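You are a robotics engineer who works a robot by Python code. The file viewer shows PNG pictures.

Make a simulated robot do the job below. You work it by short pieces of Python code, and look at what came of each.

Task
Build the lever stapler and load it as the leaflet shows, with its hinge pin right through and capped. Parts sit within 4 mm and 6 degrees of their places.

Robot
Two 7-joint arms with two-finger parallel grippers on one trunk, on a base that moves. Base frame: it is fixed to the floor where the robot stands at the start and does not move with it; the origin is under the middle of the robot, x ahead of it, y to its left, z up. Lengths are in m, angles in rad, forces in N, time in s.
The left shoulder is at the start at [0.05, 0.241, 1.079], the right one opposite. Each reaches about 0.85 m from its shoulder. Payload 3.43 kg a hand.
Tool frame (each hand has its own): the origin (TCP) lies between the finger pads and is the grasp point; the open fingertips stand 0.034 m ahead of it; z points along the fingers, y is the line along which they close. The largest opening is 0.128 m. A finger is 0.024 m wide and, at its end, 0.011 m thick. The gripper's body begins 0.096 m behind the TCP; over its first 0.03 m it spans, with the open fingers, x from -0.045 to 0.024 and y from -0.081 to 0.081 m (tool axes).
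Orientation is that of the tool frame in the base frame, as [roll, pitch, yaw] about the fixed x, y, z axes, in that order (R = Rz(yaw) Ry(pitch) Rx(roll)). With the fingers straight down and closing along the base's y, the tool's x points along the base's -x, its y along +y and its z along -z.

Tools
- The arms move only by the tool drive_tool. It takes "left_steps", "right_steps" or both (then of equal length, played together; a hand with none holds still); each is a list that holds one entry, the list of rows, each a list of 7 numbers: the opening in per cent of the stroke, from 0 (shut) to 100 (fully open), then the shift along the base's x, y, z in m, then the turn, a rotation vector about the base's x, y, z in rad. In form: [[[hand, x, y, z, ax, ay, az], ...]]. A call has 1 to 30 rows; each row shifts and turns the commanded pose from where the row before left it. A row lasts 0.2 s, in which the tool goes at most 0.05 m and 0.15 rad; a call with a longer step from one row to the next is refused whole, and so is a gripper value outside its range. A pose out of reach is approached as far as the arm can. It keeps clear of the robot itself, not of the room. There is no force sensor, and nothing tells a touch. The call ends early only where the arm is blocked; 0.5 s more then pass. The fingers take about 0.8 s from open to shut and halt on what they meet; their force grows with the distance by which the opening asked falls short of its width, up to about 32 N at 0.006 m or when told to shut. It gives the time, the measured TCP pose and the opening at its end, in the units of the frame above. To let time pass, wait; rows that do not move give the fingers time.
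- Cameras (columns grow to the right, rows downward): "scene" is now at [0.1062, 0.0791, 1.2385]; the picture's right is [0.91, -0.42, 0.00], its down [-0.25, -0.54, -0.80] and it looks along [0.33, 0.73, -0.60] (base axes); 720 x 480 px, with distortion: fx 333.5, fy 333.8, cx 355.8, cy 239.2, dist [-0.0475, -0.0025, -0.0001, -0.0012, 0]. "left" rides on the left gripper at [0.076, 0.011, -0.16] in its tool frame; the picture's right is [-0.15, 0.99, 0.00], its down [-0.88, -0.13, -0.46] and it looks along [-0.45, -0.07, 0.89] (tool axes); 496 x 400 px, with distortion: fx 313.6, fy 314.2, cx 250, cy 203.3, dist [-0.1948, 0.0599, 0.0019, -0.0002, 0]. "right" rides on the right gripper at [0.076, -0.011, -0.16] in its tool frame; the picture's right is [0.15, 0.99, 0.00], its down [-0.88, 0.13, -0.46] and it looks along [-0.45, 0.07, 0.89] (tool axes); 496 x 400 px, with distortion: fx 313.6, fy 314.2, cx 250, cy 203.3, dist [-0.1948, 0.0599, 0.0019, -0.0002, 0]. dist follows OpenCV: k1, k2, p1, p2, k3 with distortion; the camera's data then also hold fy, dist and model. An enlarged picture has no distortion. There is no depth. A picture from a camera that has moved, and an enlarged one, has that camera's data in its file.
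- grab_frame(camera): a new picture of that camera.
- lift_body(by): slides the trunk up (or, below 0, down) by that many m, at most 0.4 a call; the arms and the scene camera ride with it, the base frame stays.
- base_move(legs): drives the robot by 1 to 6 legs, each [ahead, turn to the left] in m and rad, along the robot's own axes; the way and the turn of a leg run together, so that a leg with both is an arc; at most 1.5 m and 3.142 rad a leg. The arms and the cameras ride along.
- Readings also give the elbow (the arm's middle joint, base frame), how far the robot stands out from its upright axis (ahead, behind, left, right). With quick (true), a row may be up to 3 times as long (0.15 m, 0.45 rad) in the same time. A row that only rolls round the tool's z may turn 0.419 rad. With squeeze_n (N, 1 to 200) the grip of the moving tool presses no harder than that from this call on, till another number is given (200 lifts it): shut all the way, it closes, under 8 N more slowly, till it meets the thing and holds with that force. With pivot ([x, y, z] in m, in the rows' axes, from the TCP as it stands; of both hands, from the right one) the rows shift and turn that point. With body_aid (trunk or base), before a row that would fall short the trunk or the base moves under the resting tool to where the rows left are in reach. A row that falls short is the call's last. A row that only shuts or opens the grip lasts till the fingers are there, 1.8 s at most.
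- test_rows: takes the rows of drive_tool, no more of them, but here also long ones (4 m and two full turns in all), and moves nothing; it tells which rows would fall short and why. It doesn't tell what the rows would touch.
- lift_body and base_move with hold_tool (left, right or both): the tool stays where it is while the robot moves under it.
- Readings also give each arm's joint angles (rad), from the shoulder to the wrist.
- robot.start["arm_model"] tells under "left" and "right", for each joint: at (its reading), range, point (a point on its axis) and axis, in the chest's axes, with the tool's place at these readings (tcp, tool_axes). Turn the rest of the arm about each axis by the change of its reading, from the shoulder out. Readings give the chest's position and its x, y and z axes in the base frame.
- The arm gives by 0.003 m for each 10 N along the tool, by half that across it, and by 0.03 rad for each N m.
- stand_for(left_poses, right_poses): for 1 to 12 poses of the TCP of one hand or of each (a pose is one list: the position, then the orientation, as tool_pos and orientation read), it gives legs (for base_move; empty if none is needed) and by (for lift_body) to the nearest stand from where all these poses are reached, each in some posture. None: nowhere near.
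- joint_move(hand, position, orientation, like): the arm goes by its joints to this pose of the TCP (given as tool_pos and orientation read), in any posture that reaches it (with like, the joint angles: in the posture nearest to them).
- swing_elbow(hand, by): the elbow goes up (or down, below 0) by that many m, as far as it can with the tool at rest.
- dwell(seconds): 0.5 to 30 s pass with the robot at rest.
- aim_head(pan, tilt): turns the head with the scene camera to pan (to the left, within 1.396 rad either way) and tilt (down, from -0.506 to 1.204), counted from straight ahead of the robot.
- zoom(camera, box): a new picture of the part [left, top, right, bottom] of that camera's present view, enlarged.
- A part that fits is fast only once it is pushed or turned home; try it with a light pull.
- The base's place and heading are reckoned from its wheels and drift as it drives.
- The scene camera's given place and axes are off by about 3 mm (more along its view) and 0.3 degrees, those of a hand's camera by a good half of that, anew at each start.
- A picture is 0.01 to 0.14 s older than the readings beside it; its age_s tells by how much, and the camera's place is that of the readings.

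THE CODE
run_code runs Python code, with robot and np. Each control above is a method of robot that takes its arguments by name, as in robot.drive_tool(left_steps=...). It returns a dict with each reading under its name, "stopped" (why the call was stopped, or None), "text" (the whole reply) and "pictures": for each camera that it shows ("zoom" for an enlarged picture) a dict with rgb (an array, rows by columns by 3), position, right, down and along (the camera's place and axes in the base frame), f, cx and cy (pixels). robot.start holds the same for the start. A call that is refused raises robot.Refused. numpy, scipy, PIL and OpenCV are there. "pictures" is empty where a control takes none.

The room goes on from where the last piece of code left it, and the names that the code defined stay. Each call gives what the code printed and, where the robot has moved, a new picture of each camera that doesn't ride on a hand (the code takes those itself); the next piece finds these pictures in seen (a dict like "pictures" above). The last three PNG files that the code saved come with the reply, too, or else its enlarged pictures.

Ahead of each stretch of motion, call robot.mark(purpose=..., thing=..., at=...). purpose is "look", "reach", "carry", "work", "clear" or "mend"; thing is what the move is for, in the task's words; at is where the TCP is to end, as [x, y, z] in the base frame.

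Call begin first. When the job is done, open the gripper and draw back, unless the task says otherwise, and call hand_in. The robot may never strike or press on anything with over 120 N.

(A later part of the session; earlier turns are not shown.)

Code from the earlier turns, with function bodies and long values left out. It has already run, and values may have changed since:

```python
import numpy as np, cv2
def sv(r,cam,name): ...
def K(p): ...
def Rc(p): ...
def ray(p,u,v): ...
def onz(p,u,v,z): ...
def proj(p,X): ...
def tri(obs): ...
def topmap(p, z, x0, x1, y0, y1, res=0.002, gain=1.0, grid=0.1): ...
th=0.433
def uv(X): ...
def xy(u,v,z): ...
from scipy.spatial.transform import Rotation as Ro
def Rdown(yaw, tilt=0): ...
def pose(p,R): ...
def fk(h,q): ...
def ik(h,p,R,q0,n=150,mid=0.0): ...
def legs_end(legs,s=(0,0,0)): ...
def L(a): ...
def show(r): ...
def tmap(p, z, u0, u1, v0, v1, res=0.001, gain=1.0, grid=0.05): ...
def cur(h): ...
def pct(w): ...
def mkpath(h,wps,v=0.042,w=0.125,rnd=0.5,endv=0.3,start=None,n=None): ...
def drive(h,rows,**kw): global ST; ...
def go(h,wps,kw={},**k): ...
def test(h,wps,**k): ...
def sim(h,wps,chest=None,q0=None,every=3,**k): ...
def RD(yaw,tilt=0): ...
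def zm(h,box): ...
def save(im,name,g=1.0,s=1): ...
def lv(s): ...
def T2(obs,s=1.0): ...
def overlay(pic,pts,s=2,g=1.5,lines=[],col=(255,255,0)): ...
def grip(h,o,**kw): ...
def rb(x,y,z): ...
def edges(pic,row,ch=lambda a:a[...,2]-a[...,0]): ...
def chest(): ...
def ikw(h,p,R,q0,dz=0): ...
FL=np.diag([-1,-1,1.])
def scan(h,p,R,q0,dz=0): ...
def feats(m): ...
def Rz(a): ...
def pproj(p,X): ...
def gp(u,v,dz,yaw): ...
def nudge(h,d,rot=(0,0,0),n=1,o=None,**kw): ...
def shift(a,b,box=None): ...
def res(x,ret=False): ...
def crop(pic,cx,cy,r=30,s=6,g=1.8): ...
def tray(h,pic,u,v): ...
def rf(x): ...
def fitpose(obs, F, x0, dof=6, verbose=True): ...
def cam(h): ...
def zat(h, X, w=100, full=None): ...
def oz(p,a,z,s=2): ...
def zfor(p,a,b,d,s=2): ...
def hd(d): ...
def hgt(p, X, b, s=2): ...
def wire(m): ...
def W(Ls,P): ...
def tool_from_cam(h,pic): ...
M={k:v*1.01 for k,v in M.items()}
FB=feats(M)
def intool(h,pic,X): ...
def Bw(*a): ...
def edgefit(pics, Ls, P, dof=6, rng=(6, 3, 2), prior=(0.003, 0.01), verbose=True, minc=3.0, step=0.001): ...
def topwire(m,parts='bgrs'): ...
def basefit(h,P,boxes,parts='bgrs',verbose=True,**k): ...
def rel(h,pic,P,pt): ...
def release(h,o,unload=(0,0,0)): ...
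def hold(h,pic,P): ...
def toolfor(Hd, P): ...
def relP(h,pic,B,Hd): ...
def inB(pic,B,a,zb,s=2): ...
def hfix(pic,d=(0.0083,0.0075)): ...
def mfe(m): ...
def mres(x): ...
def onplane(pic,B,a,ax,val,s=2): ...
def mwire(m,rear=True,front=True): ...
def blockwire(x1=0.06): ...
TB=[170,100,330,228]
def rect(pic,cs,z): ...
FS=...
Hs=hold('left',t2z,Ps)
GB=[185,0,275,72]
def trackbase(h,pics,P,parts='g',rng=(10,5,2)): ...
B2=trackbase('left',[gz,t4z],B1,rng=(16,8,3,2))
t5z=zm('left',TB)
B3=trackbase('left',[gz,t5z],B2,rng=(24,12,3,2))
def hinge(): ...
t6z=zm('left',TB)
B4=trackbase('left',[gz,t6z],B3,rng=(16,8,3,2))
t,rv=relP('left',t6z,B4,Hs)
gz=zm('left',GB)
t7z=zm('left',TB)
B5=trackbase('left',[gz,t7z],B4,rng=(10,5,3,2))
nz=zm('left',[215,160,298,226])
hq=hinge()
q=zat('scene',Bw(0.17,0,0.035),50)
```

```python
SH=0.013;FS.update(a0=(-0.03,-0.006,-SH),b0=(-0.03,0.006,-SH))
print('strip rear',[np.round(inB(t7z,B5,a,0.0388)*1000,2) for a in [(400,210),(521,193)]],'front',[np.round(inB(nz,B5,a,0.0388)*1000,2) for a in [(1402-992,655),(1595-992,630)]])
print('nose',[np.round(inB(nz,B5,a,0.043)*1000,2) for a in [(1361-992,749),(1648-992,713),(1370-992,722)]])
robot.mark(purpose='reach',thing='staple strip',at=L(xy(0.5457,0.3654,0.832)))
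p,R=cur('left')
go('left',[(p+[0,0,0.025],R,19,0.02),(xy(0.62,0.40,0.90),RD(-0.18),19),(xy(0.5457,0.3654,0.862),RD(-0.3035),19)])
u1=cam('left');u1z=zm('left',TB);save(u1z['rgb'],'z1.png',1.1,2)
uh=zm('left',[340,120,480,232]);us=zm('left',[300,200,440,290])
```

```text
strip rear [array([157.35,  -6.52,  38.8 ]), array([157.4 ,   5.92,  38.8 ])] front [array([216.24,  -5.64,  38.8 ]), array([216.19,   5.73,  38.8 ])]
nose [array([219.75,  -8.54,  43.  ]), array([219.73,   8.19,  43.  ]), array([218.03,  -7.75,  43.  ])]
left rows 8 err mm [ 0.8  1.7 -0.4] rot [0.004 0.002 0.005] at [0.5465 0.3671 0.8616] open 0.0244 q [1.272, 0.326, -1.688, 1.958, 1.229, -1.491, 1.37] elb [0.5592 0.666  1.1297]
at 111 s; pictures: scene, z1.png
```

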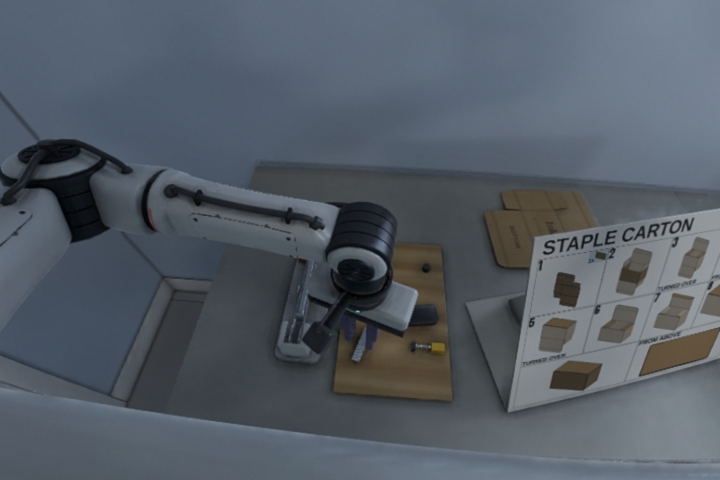

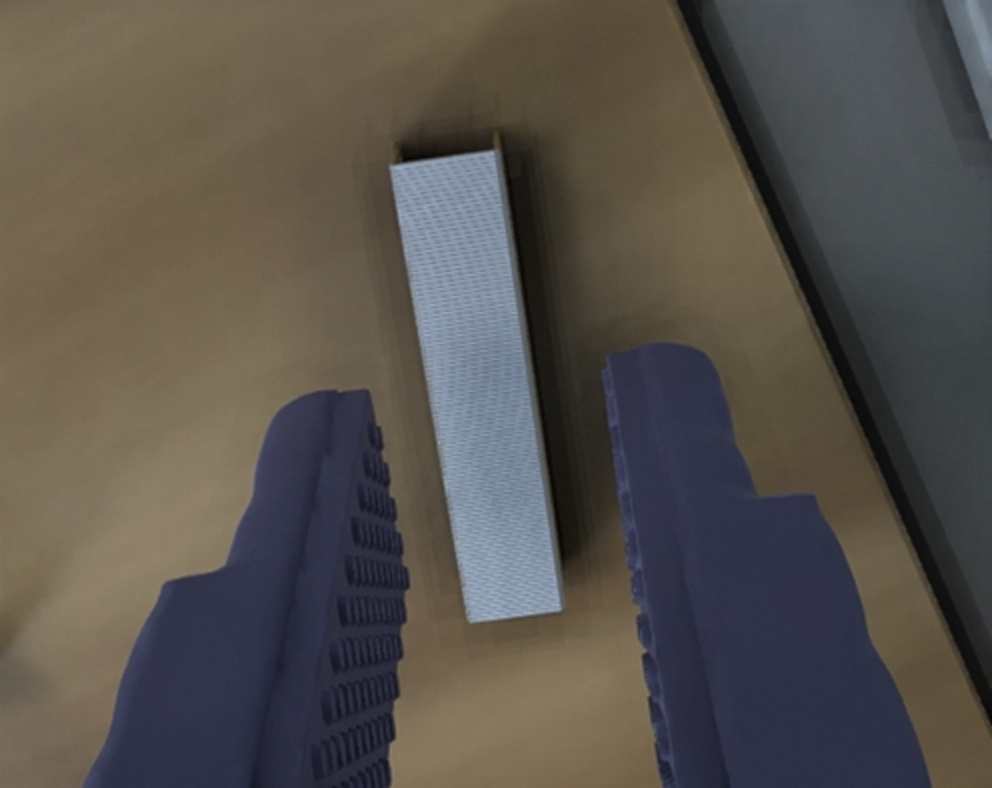

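```python
cs=[(390,167),(499,149),(563,611),(467,624)]
for z in (0.801,0.803): c,h_,d=rect(u1z,cs,z);print(uv(c),h_,d)
p,R=tool_from_cam('left',u1z);print(uv(p))
c[2]=0.803-0.0042+0.0337
go('left',[(cur('left')[0]+c-p,RD(h_),18)],v=0.015)
grip('left',0,squeeze_n=20)
u2z=zm('left',TB);save(u2z['rgb'],'z1.png',1.1,2)
```

```text
[0.5485 0.3657 0.801 ] -0.30582037345251256 [0.0129, 0.0605, 0.0127, 0.0603]
[0.5478 0.366  0.803 ] -0.3058203734525129 [0.0128, 0.0599, 0.0126, 0.0598]
[0.5476 0.3684 0.861 ]
left rows 3 err mm [-0.  -0.5 -0.9] rot [-0.001 -0.006 -0.005] at [0.5467 0.3642 0.8322] open 0.0236 q [1.239, 0.314, -1.742, 1.918, 1.169, -1.429, 1.36] elb [0.5577 0.66   1.1193]
opening 0.0122 [0.5463 0.3639 0.8323] [-3.138, 0.002, -3.018]
at 113 s; pictures: scene, z1.png
```

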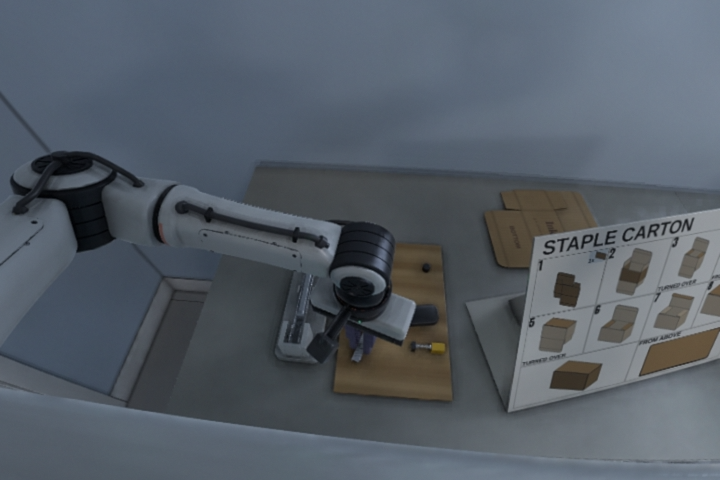

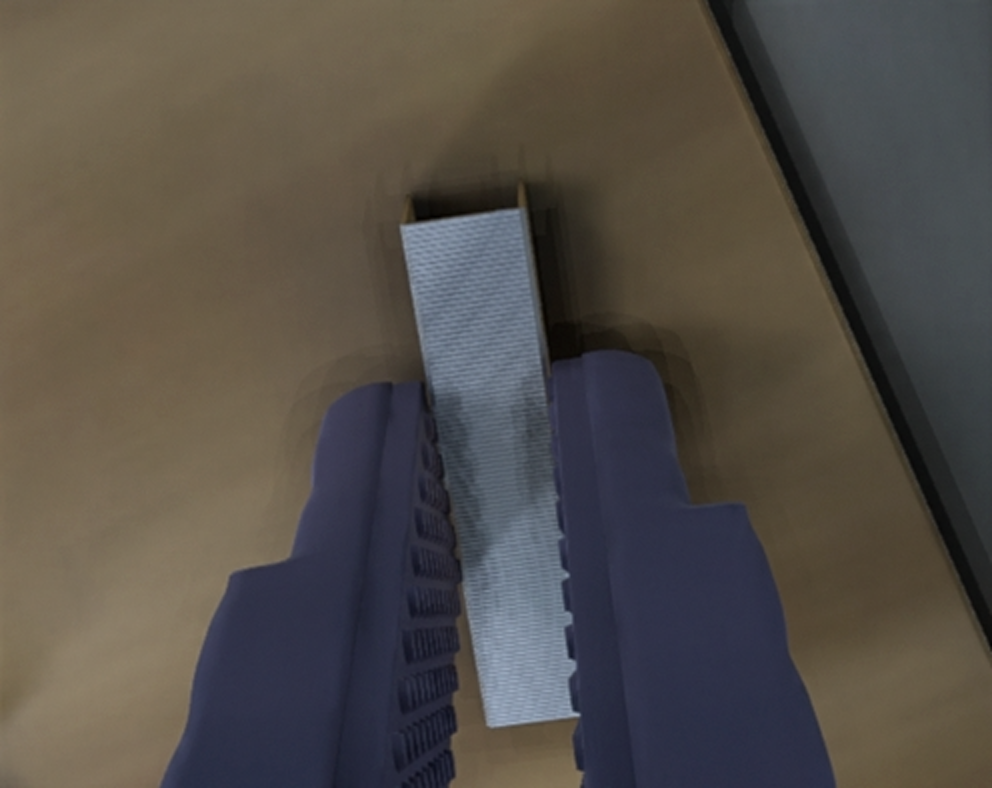

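```python
Ps=fitpose([(u2z,2,dict(a=(401,226),b=(525,207),d=(488,728),a0=(408,196),b0=(523,182)))],FS,(xy(0.547,0.364,0.803),Rz(th-0.306)),dof=4)
Hs=hold('left',u2z,Ps);print(np.round(Hs[0],4),Ro.from_matrix(FL@np.diag([1,-1,-1.])@Hs[1]).as_rotvec())
BP=(xy(0.537,0.4718,0.7985),Rz(th-0.007))
T,Rt=toolfor(Hs,(Bw(0.124,0,0.0388),BP[1]));print(uv(T))
robot.mark(purpose='carry',thing='staple strip',at=L(T))
p,R=cur('left')
go('left',[(p+xy(0,0,0.04),R,None,0.02),(xy(0.60,0.41,0.90),RD(-0.15)),(T+xy(-0.004,0,0.03),Rt),(T+[0,0,0.015],Rt,None,0.02)])
u3=cam('left');u3z=zm('left',TB);GB2=[190,55,290,135];gz=zm('left',GB2)
B1=trackbase('left',[gz,u3z],BP,rng=(24,12,3,2))
t,rv=relP('left',u3z,B1,Hs);print(np.round(t*1000,2),np.round(rv,4))
save(np.hstack([overlay(x,[],2,1.3,W(topwire(M,'g'),B1)) for x in (gz,u3z)]),'z1.png')
```

```text
pose [0.5475 0.365  0.8014] rpy [ 0.      0.     -0.3104] rms 1.84 max 3.3
[-0.0013  0.0003  0.0304] [ 0.00129784  0.00269447 -0.00191711]
[0.6596 0.4707 0.8677]
left rows 9 err mm [-1.4 -1.1 -0.3] rot [ 0.003 -0.002 -0.001] at [0.6582 0.4697 0.8824] open 0.0121 q [1.339, 0.592, -1.595, 1.777, 1.342, -1.459, 1.203] elb [0.5321 0.7449 1.1583]
edgefit n 571 med 0.24 shift mm [0.1 3.  1.2] pose [0.5371 0.4748 0.7997] rpy [ 0.     0.    -0.007]
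[123.18  -1.39  52.93] [ 0.0034 -0.005  -0.0017]
at 115 s; pictures: scene, z1.png
```

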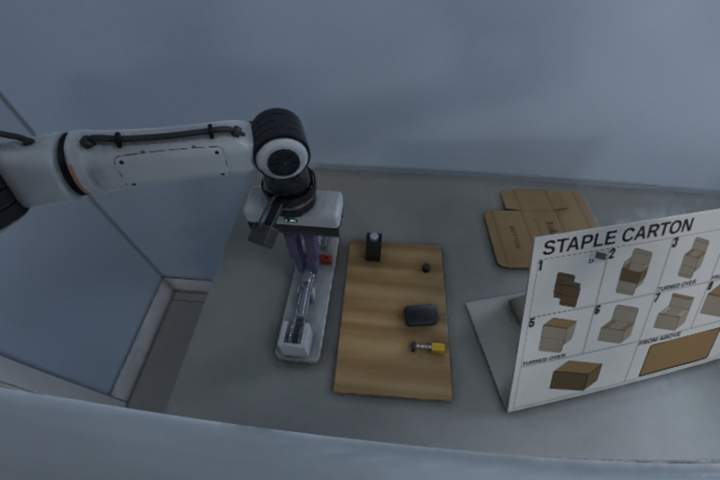

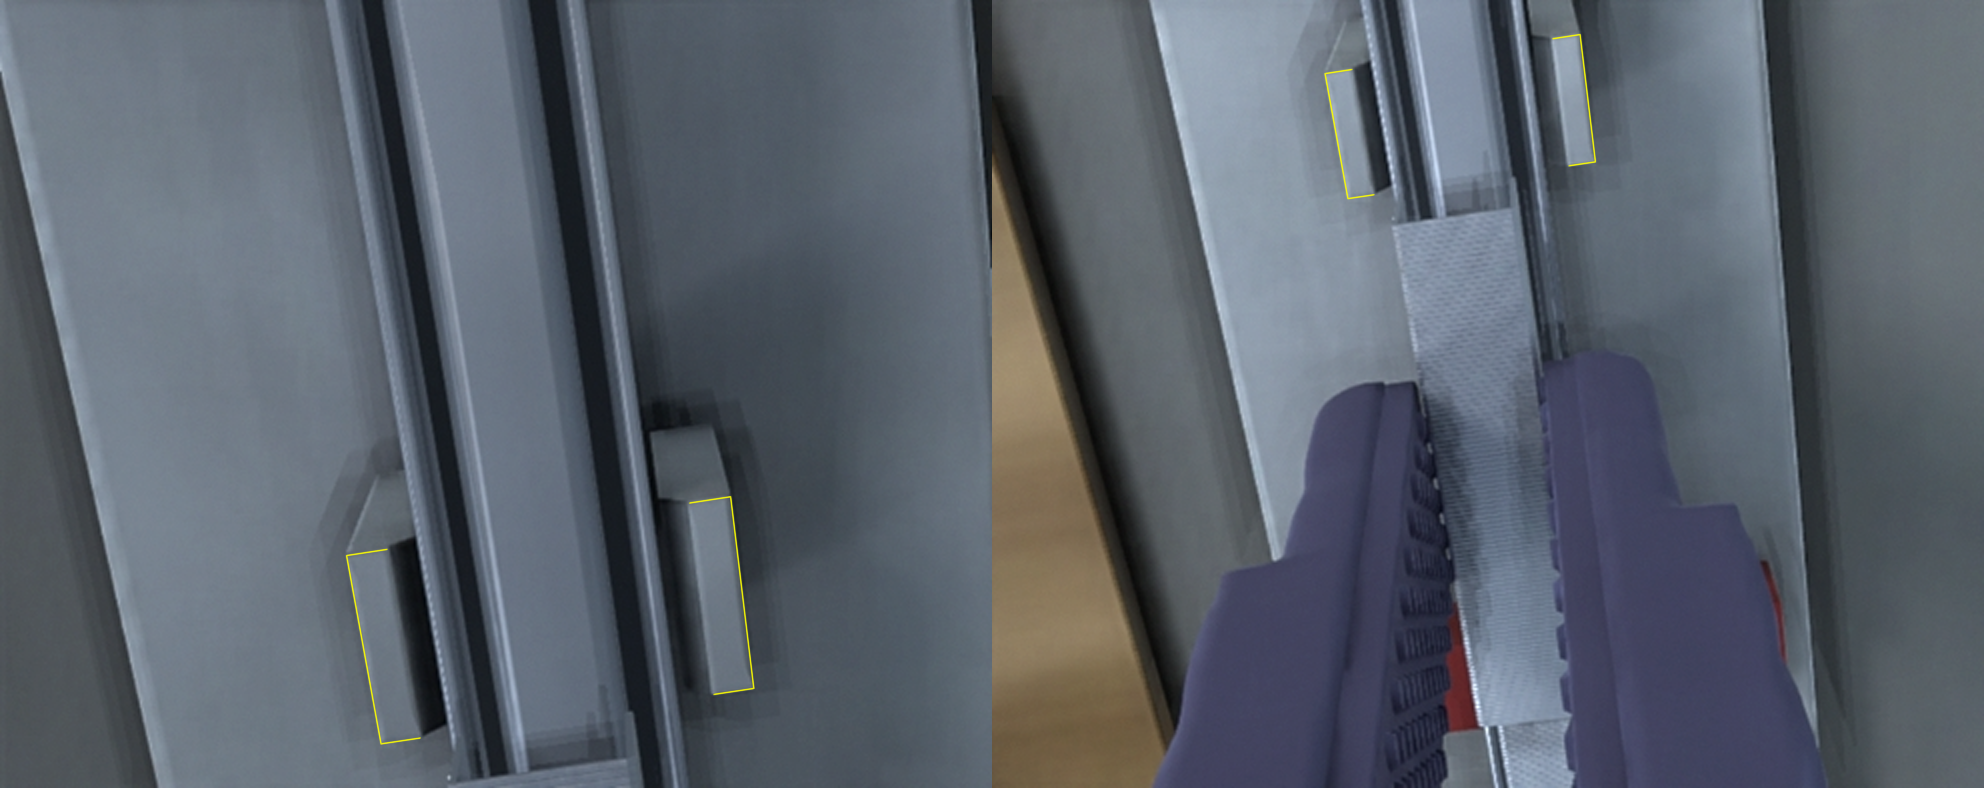

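```python
print('walls',[np.round(inB(gz,B1,a,0.0325)*1000,2) for a in [(327,0),(582,0),(447,740),(684,740)]])
nudge('left',(0.0017,0.0012,-0.0045),n=2)
u4z=zm('left',TB);gz=zm('left',GB2);B2=trackbase('left',[gz,u4z],B1,rng=(24,12,3,2))
t,rv=relP('left',u4z,B2,Hs);print(np.round(t*1000,2),np.round(rv,4))
nz=zm('left',[215,160,298,226])
save(np.hstack([overlay(x,[],1.5,1.3,W(topwire(M,'g'),B2)) for x in (gz,nz)]),'z1.png')
```

```text
walls [array([44.88, -8.63, 32.5 ]), array([47.37,  8.21, 32.5 ]), array([94.92, -9.11, 32.5 ]), array([97.52,  8.43, 32.5 ])]
left moved mm [ 2.5  0.9 -4.2] rot [ 0.     0.001 -0.001] at [0.6607 0.4706 0.8782] open 0.0121
edgefit n 585 med 0.24 shift mm [-0.  -2.5 -0.7] pose [0.5371 0.4724 0.7989] rpy [ 0.      0.     -0.0078]
[125.16   0.33  48.88] [ 0.0033 -0.0054 -0.002 ]
at 116 s; pictures: scene, z1.png
```

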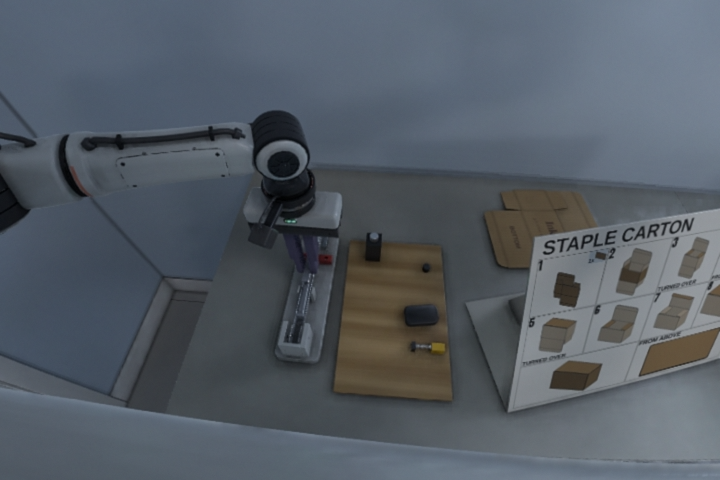

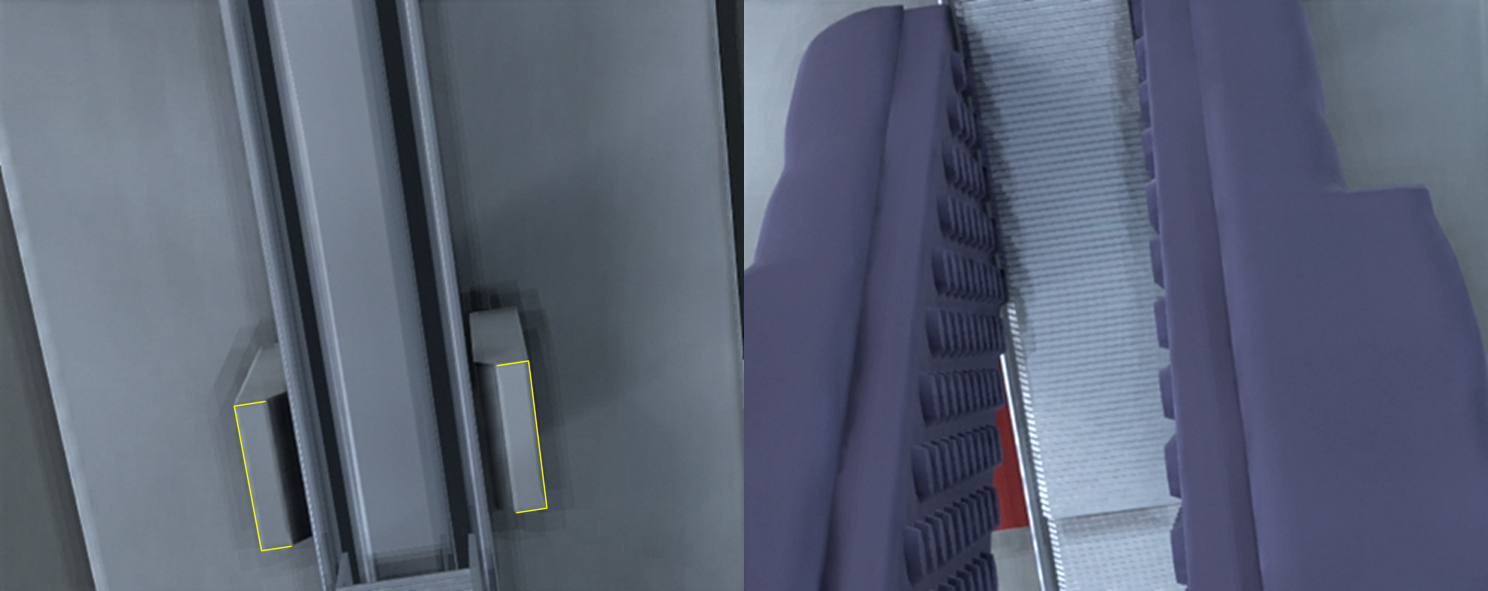

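```python
p0=cur('left')[0]
drive('left',[[0.0]+L(xy(*d))+[0,0,0] for d in [(0.0005,-0.0006,-0.0012),(0,0,-0.0012),(0,0,-0.002),(0,0,-0.0025),(0,0,-0.002),(0,0,-0.001)]]);print(uv(cur('left')[0]-p0))
u5z=zm('left',TB);gz=zm('left',GB2);B3=trackbase('left',[gz,u5z],B2,rng=(24,12,3,2))
t,rv=relP('left',u5z,B3,Hs);print(np.round(t*1000,2),np.round(rv,4))
nz=zm('left',[215,160,298,226])
save(np.hstack([overlay(x,[],1.5,1.3,W(topwire(M,'g'),B3)) for x in (u5z,nz)]),'z1.png')
hq=hinge();q=zat('scene',Bw(0.11,0,0.035),50);save(np.hstack([hq['rgb'],q['rgb']]),'z2.png',1.8,1)
```

```text
[-0.0006  0.0011 -0.0096]
edgefit n 569 med 0.25 shift mm [ 0.5 -0.3  0.8] pose [0.5376 0.4719 0.7998] rpy [ 0.      0.     -0.0059]
[125.39   0.65  39.06] [ 0.0001 -0.0038 -0.002 ]
at 118 s; pictures: scene, z1.png, z2.png
```

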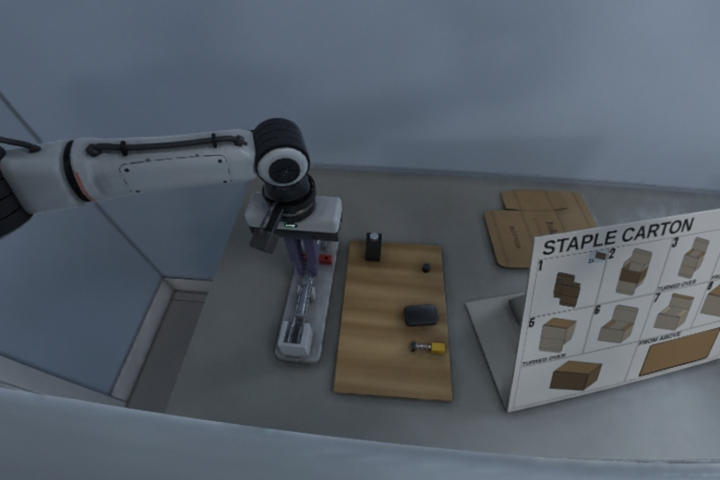

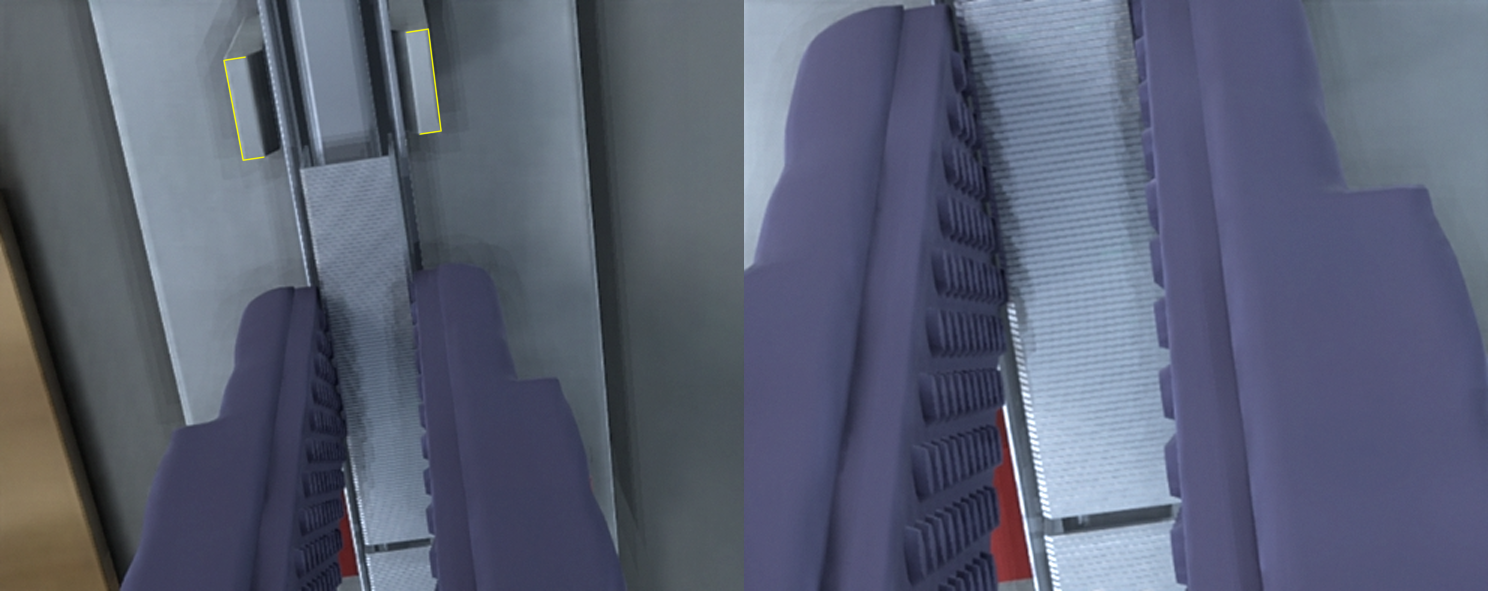

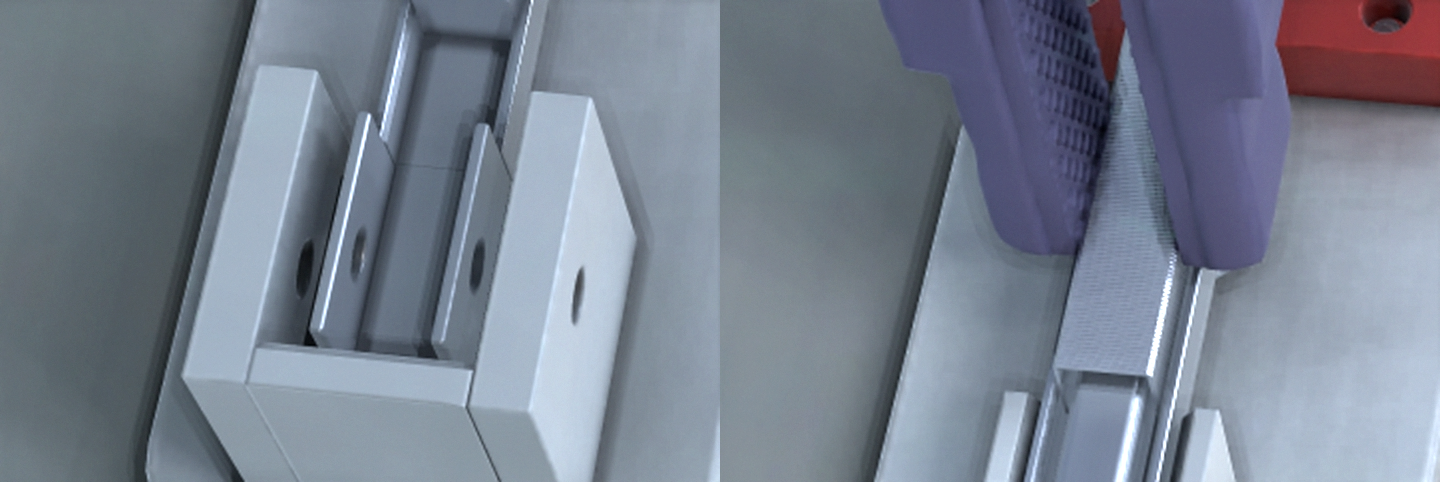

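```python
nudge('left',(0.0011,-0.0006,0.0),n=1)
u6z=zm('left',TB);gz=zm('left',GB2);B4=trackbase('left',[gz,u6z],B3,rng=(12,6,3,2))
t,rv=relP('left',u6z,B4,Hs);print(np.round(t*1000,2),np.round(rv,4))
robot.mark(purpose='clear',thing='staple strip',at=L(cur('left')[0]))
release('left',19)
u7z=zm('left',TB);nz=zm('left',[215,160,298,226]);gz=zm('left',GB2);B5=trackbase('left',[gz,u7z],B4,rng=(6,3,2))
save(np.hstack([overlay(x,[],2,1.3,W(topwire(M,'g'),B5)) for x in (u7z,nz)]),'z1.png')
hq=hinge();save(hq['rgb'],'z2.png',1.8,1)
```

```text
left moved mm [ 1.4 -0.6 -0.7] rot [ 0.0032 -0.001   0.004 ] at [0.6615 0.4711 0.8679] open 0.0121
edgefit n 564 med 0.25 shift mm [ 0.1  0.3 -0.8] pose [0.5377 0.4724 0.799 ] rpy [ 0.      0.     -0.0074]
[126.83   0.22  38.67] [ 0.0054 -0.0037 -0.0017]
released 0.0242 [0.6617 0.4709 0.868 ]
edgefit n 565 med 0.25 shift mm [-0.2  0.2  0.1] pose [0.5375 0.4726 0.7991] rpy [ 0.      0.     -0.0074]
at 119 s; pictures: scene, z1.png, z2.png
```

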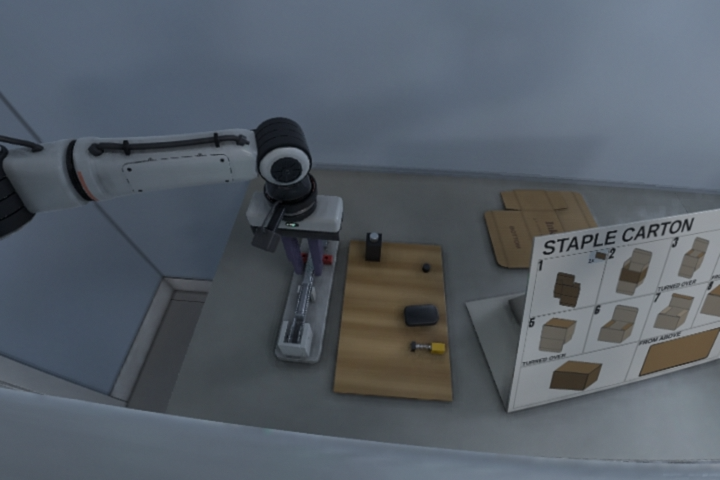

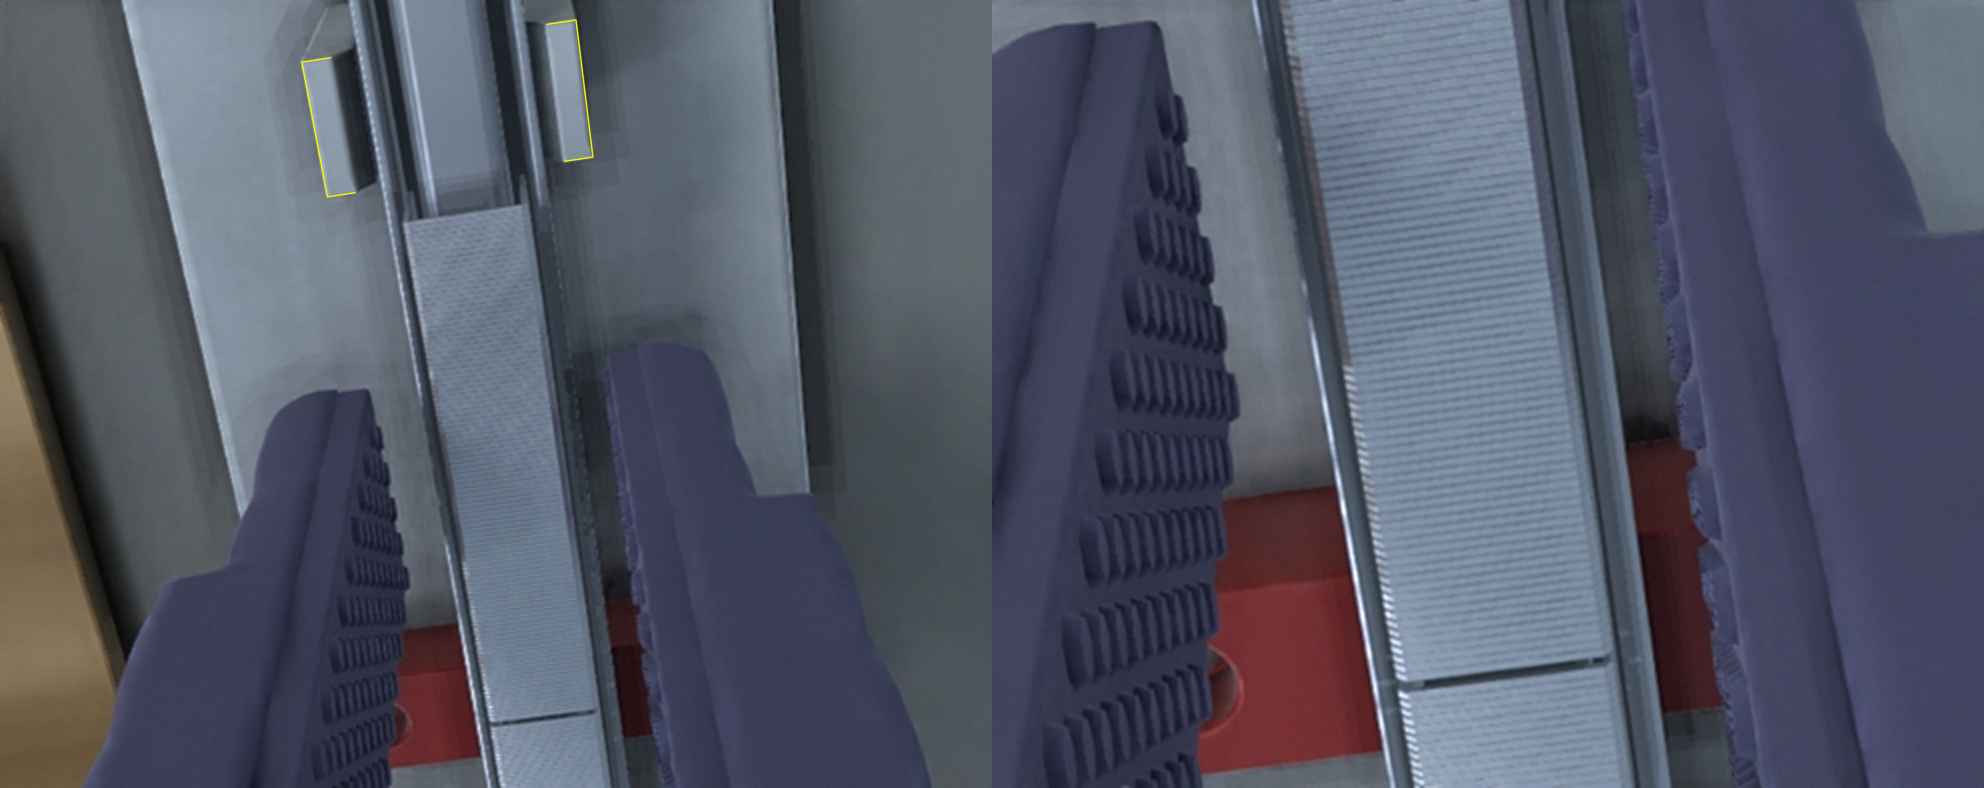

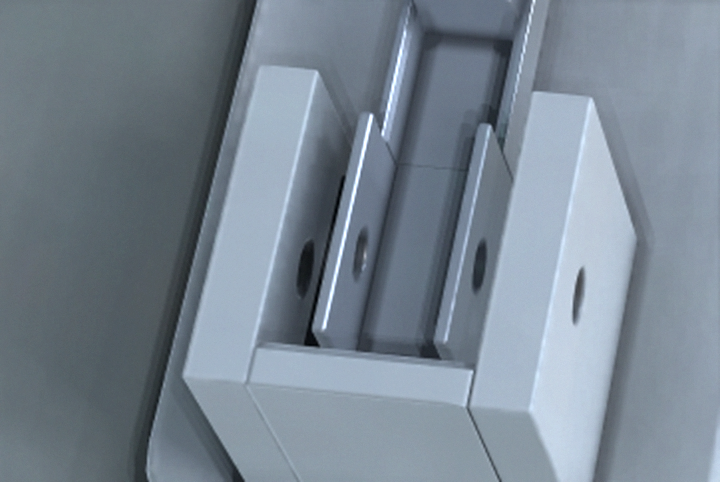

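```python
print('strip2 rear',[np.round(inB(u7z,B5,a,0.0388)*1000,2) for a in [(404,223),(526,205)]],'joint',np.round(inB(nz,B5,(1510-992,673),0.0388)*1000,2))
robot.mark(purpose='reach',thing='pusher',at=L(xy(0.5498,0.242,0.835)))
p,R=cur('left')
wps=[(p+[0,0,0.025],R,19,0.02),(xy(0.59,0.37,0.90),RD(-1.0),19),(xy(0.552,0.27,0.88),RD(-np.pi/2),19),(xy(0.5498,0.243,0.862),RD(-np.pi/2),19)]
test('left',wps);go('left',wps)
v1=cam('left');PB=[170,85,330,213];v1z=zm('left',PB);save(v1z['rgb'],'z1.png',1.3,2)
```

```text
strip2 rear [array([96.8 , -6.08, 38.8 ]), array([96.81,  6.54, 38.8 ])] joint [156.81   0.52  38.8 ]
17 every row is in reach
left rows 17 err mm [-0.2  0.6  1.2] rot [0.005 0.003 0.003] at [0.5496 0.2436 0.8632] open 0.0242 q [1.335, -0.086, -1.73, 1.566, 1.34, -1.44, 0.124] elb [0.568  0.5375 1.1463]
at 123 s; pictures: scene, z1.png
```

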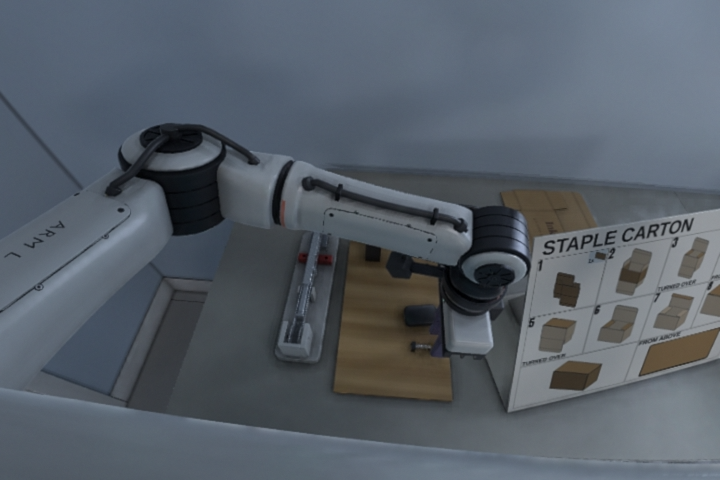

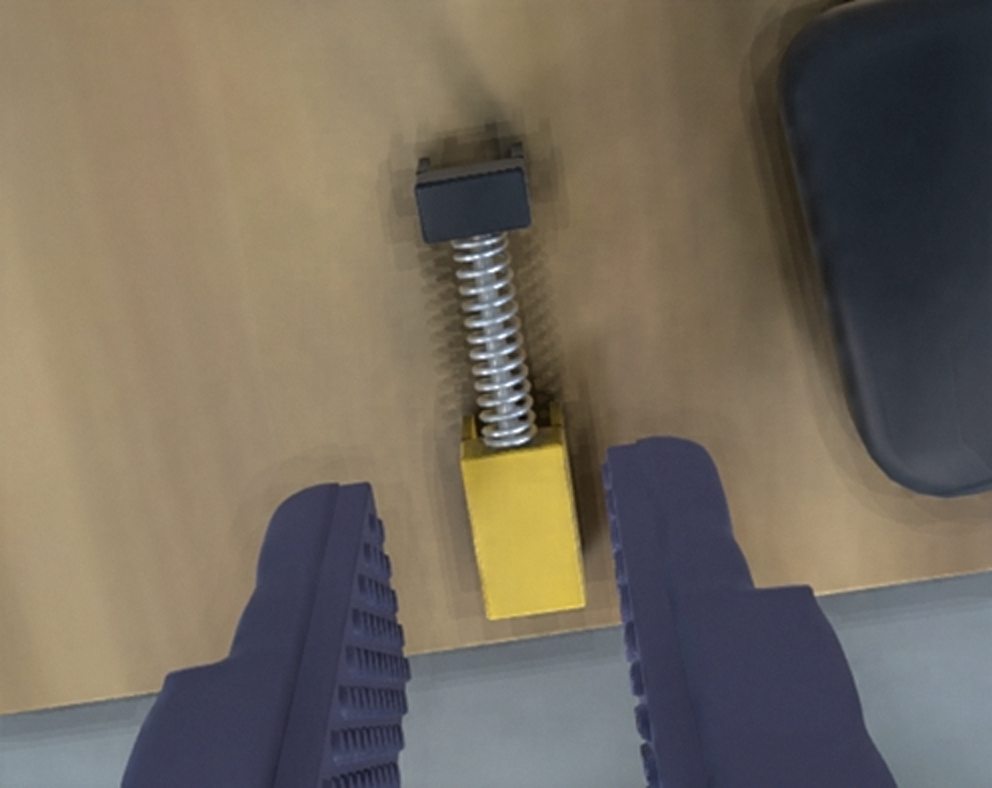

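```python
cs=[(415,185),(525,166),(585,606),(488,620)]
for z in (0.805,0.8074): c,h_,d=rect(v1z,cs,z);print(uv(c),h_,d)
yb=(oz(v1z,(460,459),0.8074)+oz(v1z,(566,443),0.8074)+oz(v1z,cs[2],0.8074)+oz(v1z,cs[3],0.8074))/4
print('height',hgt(v1z,oz(v1z,(460,459),0.8074),(465,418)),hgt(v1z,oz(v1z,(566,443),0.8074),(561,404)))
p,R=tool_from_cam('left',v1z);print(uv(yb),uv(p))
c=yb-0.003*xy(np.cos(h_),np.sin(h_),0);c[2]=0.8074-0.0065+0.0337
go('left',[(cur('left')[0]+c-p,RD(h_),18)],v=0.015)
grip('left',0,squeeze_n=25)
v2z=zm('left',PB);save(v2z['rgb'],'z1.png',1.3,2)
```

```text
[0.5521 0.252  0.805 ] -1.5681010249305678 [0.0128, 0.0553, 0.0126, 0.0552]
[0.5522 0.2527 0.8074] -1.5681010249305682 [0.0127, 0.0547, 0.0124, 0.0546]
height (0.0166, array([-2.3, -0.1])) (0.0161, array([ 1.3, -0.1]))
[0.5523 0.2362 0.8074] [0.5502 0.2423 0.8637]
left rows 3 err mm [ 0.5 -1.4 -0.1] rot [-0.007 -0.002 -0.002] at [0.5522 0.2391 0.834 ] open 0.0383 q [1.283, -0.096, -1.77, 1.52, 1.285, -1.386, 0.11] elb [0.563  0.5367 1.1315]
opening 0.0116 [0.5526 0.2388 0.8335] [3.138, 0.006, 2.006]
at 126 s; pictures: scene, z1.png
```

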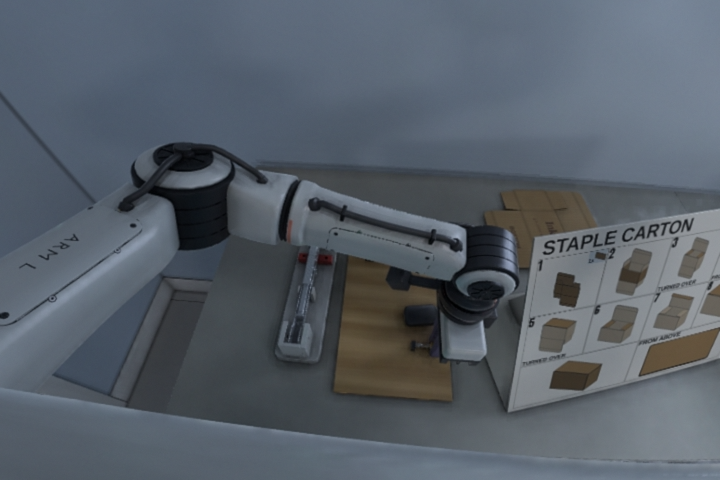

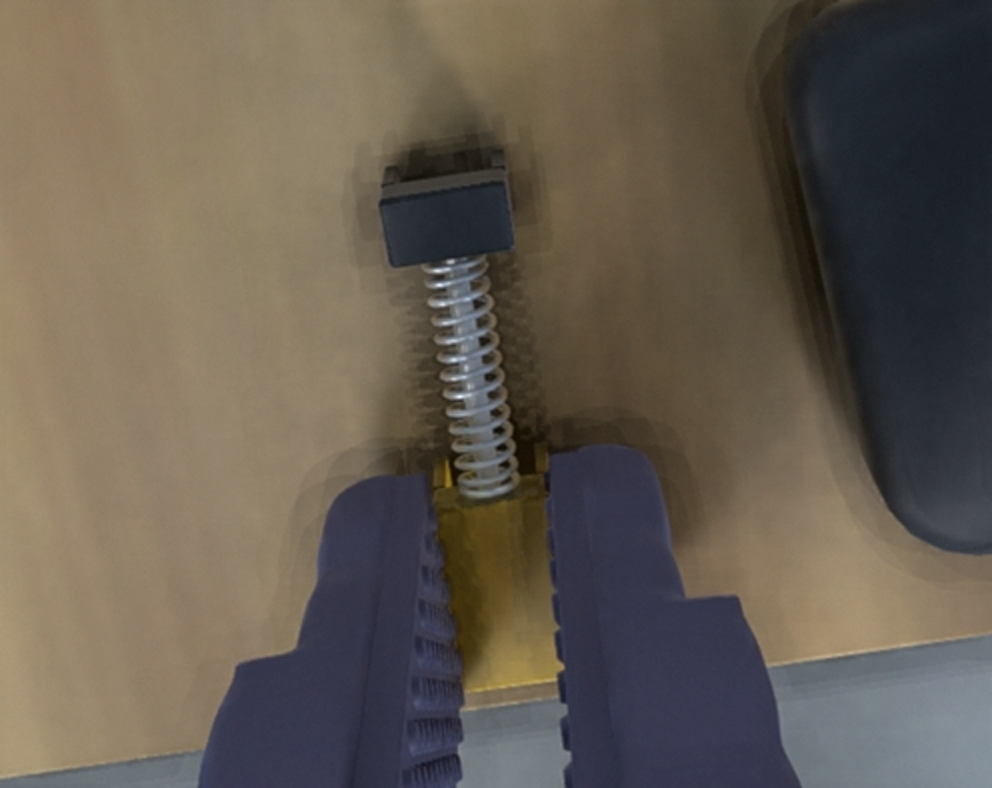

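```python
PH=0.017
FP=dict(a=(0,-0.0063,0),b=(0,0.0063,0),c=(0.0066,0.0063,0),d=(0.0066,-0.0063,0),f=(0.0546,0.0,0),a0=(0,-0.0063,-PH),b0=(0,0.0063,-PH))
Pp_=fitpose([(v2z,2,dict(a=(378,204),b=(508,181),c=(514,250),d=(392,268),f=(516,685),a0=(386,168),b0=(503,150)))],FP,(xy(0.552,0.279,0.807),Rz(th-np.pi/2)),dof=4)
Hp=hold('left',v2z,Pp_);print(np.round(Hp[0],4),Ro.from_matrix(FL@np.diag([1,-1,-1.])@Hp[1]).as_rotvec(),np.round(Hp[0]+Hp[1]@[0.044,0,0],4))
BP=(xy(0.5372,0.4725,0.7988),Rz(th-0.007))
T,Rt=toolfor(Hp,(Bw(0.0408,0,0.0428),BP[1]));print(uv(T))
robot.mark(purpose='carry',thing='pusher',at=L(T))
p,R=cur('left')
wps=[(p+xy(0,0.004,0.03),R,None,0.02),(xy(0.57,0.33,0.895),RD(-1.2)),(T+xy(-0.002,-0.015,0.036),Rt),(T+[0,0,0.020],Rt,None,0.02)]
go('left',wps)
v3=cam('left');v3z=zm('left',PB);HB=[160,0,320,128];v3h=zm('left',HB)
save(np.hstack([overlay(x,[],2,1.3,W(topwire(M,'bg'),BP)) for x in (v3h,v3z)]),'z1.png')
```

```text
pose [0.5531 0.2799 0.8073] rpy [ 0.      0.     -1.5744] rms 1.43 max 2.9
[0.0417 0.0003 0.0266] [-0.00387438  0.00740397 -0.00633176] [-0.0023 -0.      0.0269]
[0.6195 0.4718 0.8685]
left rows 17 err mm [-1.7  1.2  0.8] rot [-0.001  0.006 -0.009] at [0.6178 0.473  0.8893] open 0.0116 q [1.339, 0.648, -1.602, 1.948, 1.332, -1.482, 1.312] elb [0.5235 0.7583 1.1574]
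at 130 s; pictures: scene, z1.png
```

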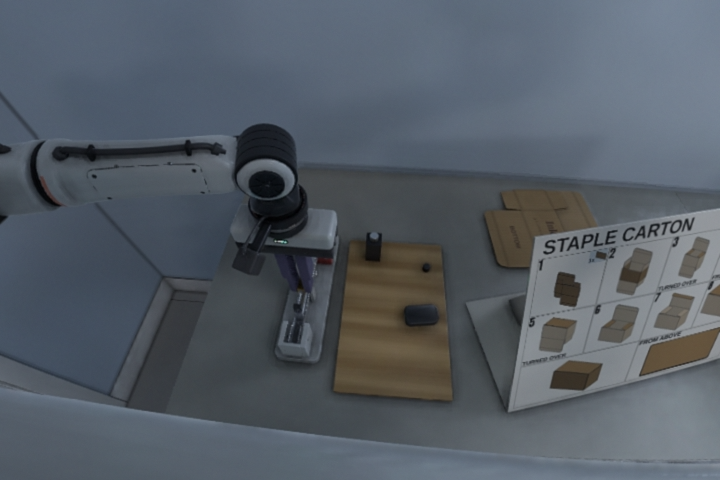

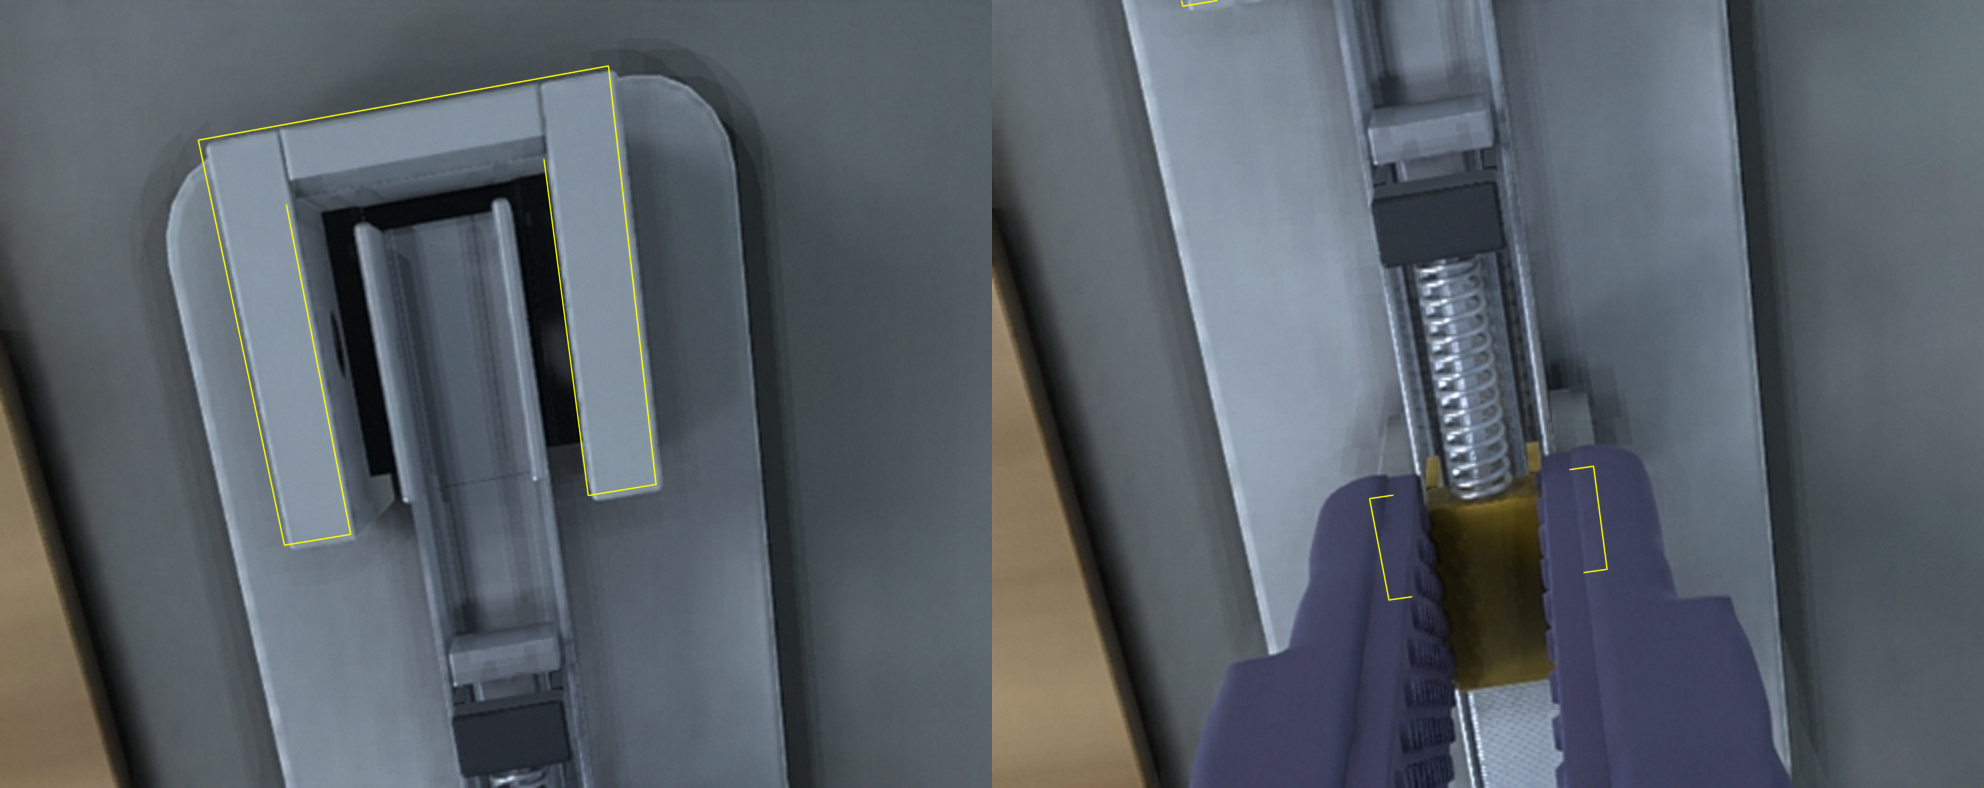

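```python
B1=edgefit([v3h,v3z],blockwire(0.09),BP,dof=4,rng=(8,4,2),prior=(0.003,0.01))
t,rv=relP('left',v3z,B1,Hp);print(np.round(t*1000,2),np.round(rv,4))
print('ears',[np.round(inB(v3h,B1,a,0.0432)*1000,2) for a in [(362,224),(500,199),(407,502),(537,481)]])
print('stop',[np.round(inB(v3z,B1,a,0.0388)*1000,2) for a in [(1369-992,129),(1491-992,110),(1374-992,164),(1494-992,144)]])
print('walls',[np.round(inB(v3z,B1,a,0.0325)*1000,2) for a in [(1412-992,470),(1551-992,450)]])
print('rear wall foot',[np.round(inB(v3h,B1,a,0.0255)*1000,2) for a in [(323,213),(543,175)]],'seat front',[np.round(inB(v3h,B1,a,0.0255)*1000,2) for a in [(371,476),(578,442)]])
```

```text
edgefit n 450 med 0.19 shift mm [0.5 0.7 1.1] pose [0.5377 0.4732 0.7999] rpy [ 0.     0.    -0.007]
[38.48  1.   63.35] [-0.0015  0.0012 -0.0095]
ears [array([-10.9 ,  -7.31,  43.2 ]), array([-10.96,   7.85,  43.2 ]), array([17.23, -7.8 , 43.2 ]), array([17.27,  7.46, 43.2 ])]
stop [array([35.44, -6.29, 38.8 ]), array([35.47,  7.25, 38.8 ]), array([39.2 , -6.41, 38.8 ]), array([39.08,  7.04, 38.8 ])]
walls [array([77.02, -8.81, 32.5 ]), array([77.05,  8.44, 32.5 ])]
rear wall foot [array([-13.84, -13.2 ,  25.5 ]), array([-13.75,  12.89,  25.5 ])] seat front [array([ 14.83, -13.32,  25.5 ]), array([14.87, 12.85, 25.5 ])]
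at 130 s; pictures: none, as the robot has not moved
```

```python
nudge('left',(0.0021,-0.0005,-0.0055),rot=(0,0,0.009),n=2)
def chk(B,Hd,boxes=(HB,PB),rng=(20,8,3,2)):
    pics=[zm('left',b) for b in boxes];Bn=edgefit(pics,blockwire(0.09),B,dof=4,rng=rng,prior=(0.003,0.01))
    t,rv=relP('left',pics[0],Bn,Hd);print('rel',np.round(t*1000,2),np.round(rv,4));return Bn,pics,t,rv
B2,pics,t,rv=chk(B1,Hp)
save(np.hstack([overlay(x,[],1.2,1.3,W(topwire(M,'b'),B2)) for x in pics]),'z1.png')
```

```text
left moved mm [ 2.7 -1.6 -6.2] rot [-0.001 -0.001  0.009] at [0.6205 0.4715 0.8831] open 0.0116
edgefit n 448 med 0.03 shift mm [ 0.  -1.9  0. ] pose [0.5377 0.4713 0.7999] rpy [ 0.      0.     -0.0061]
rel [42.15  0.52 56.78] [-0.0023  0.0033  0.0007]
at 131 s; pictures: scene, z1.png
```

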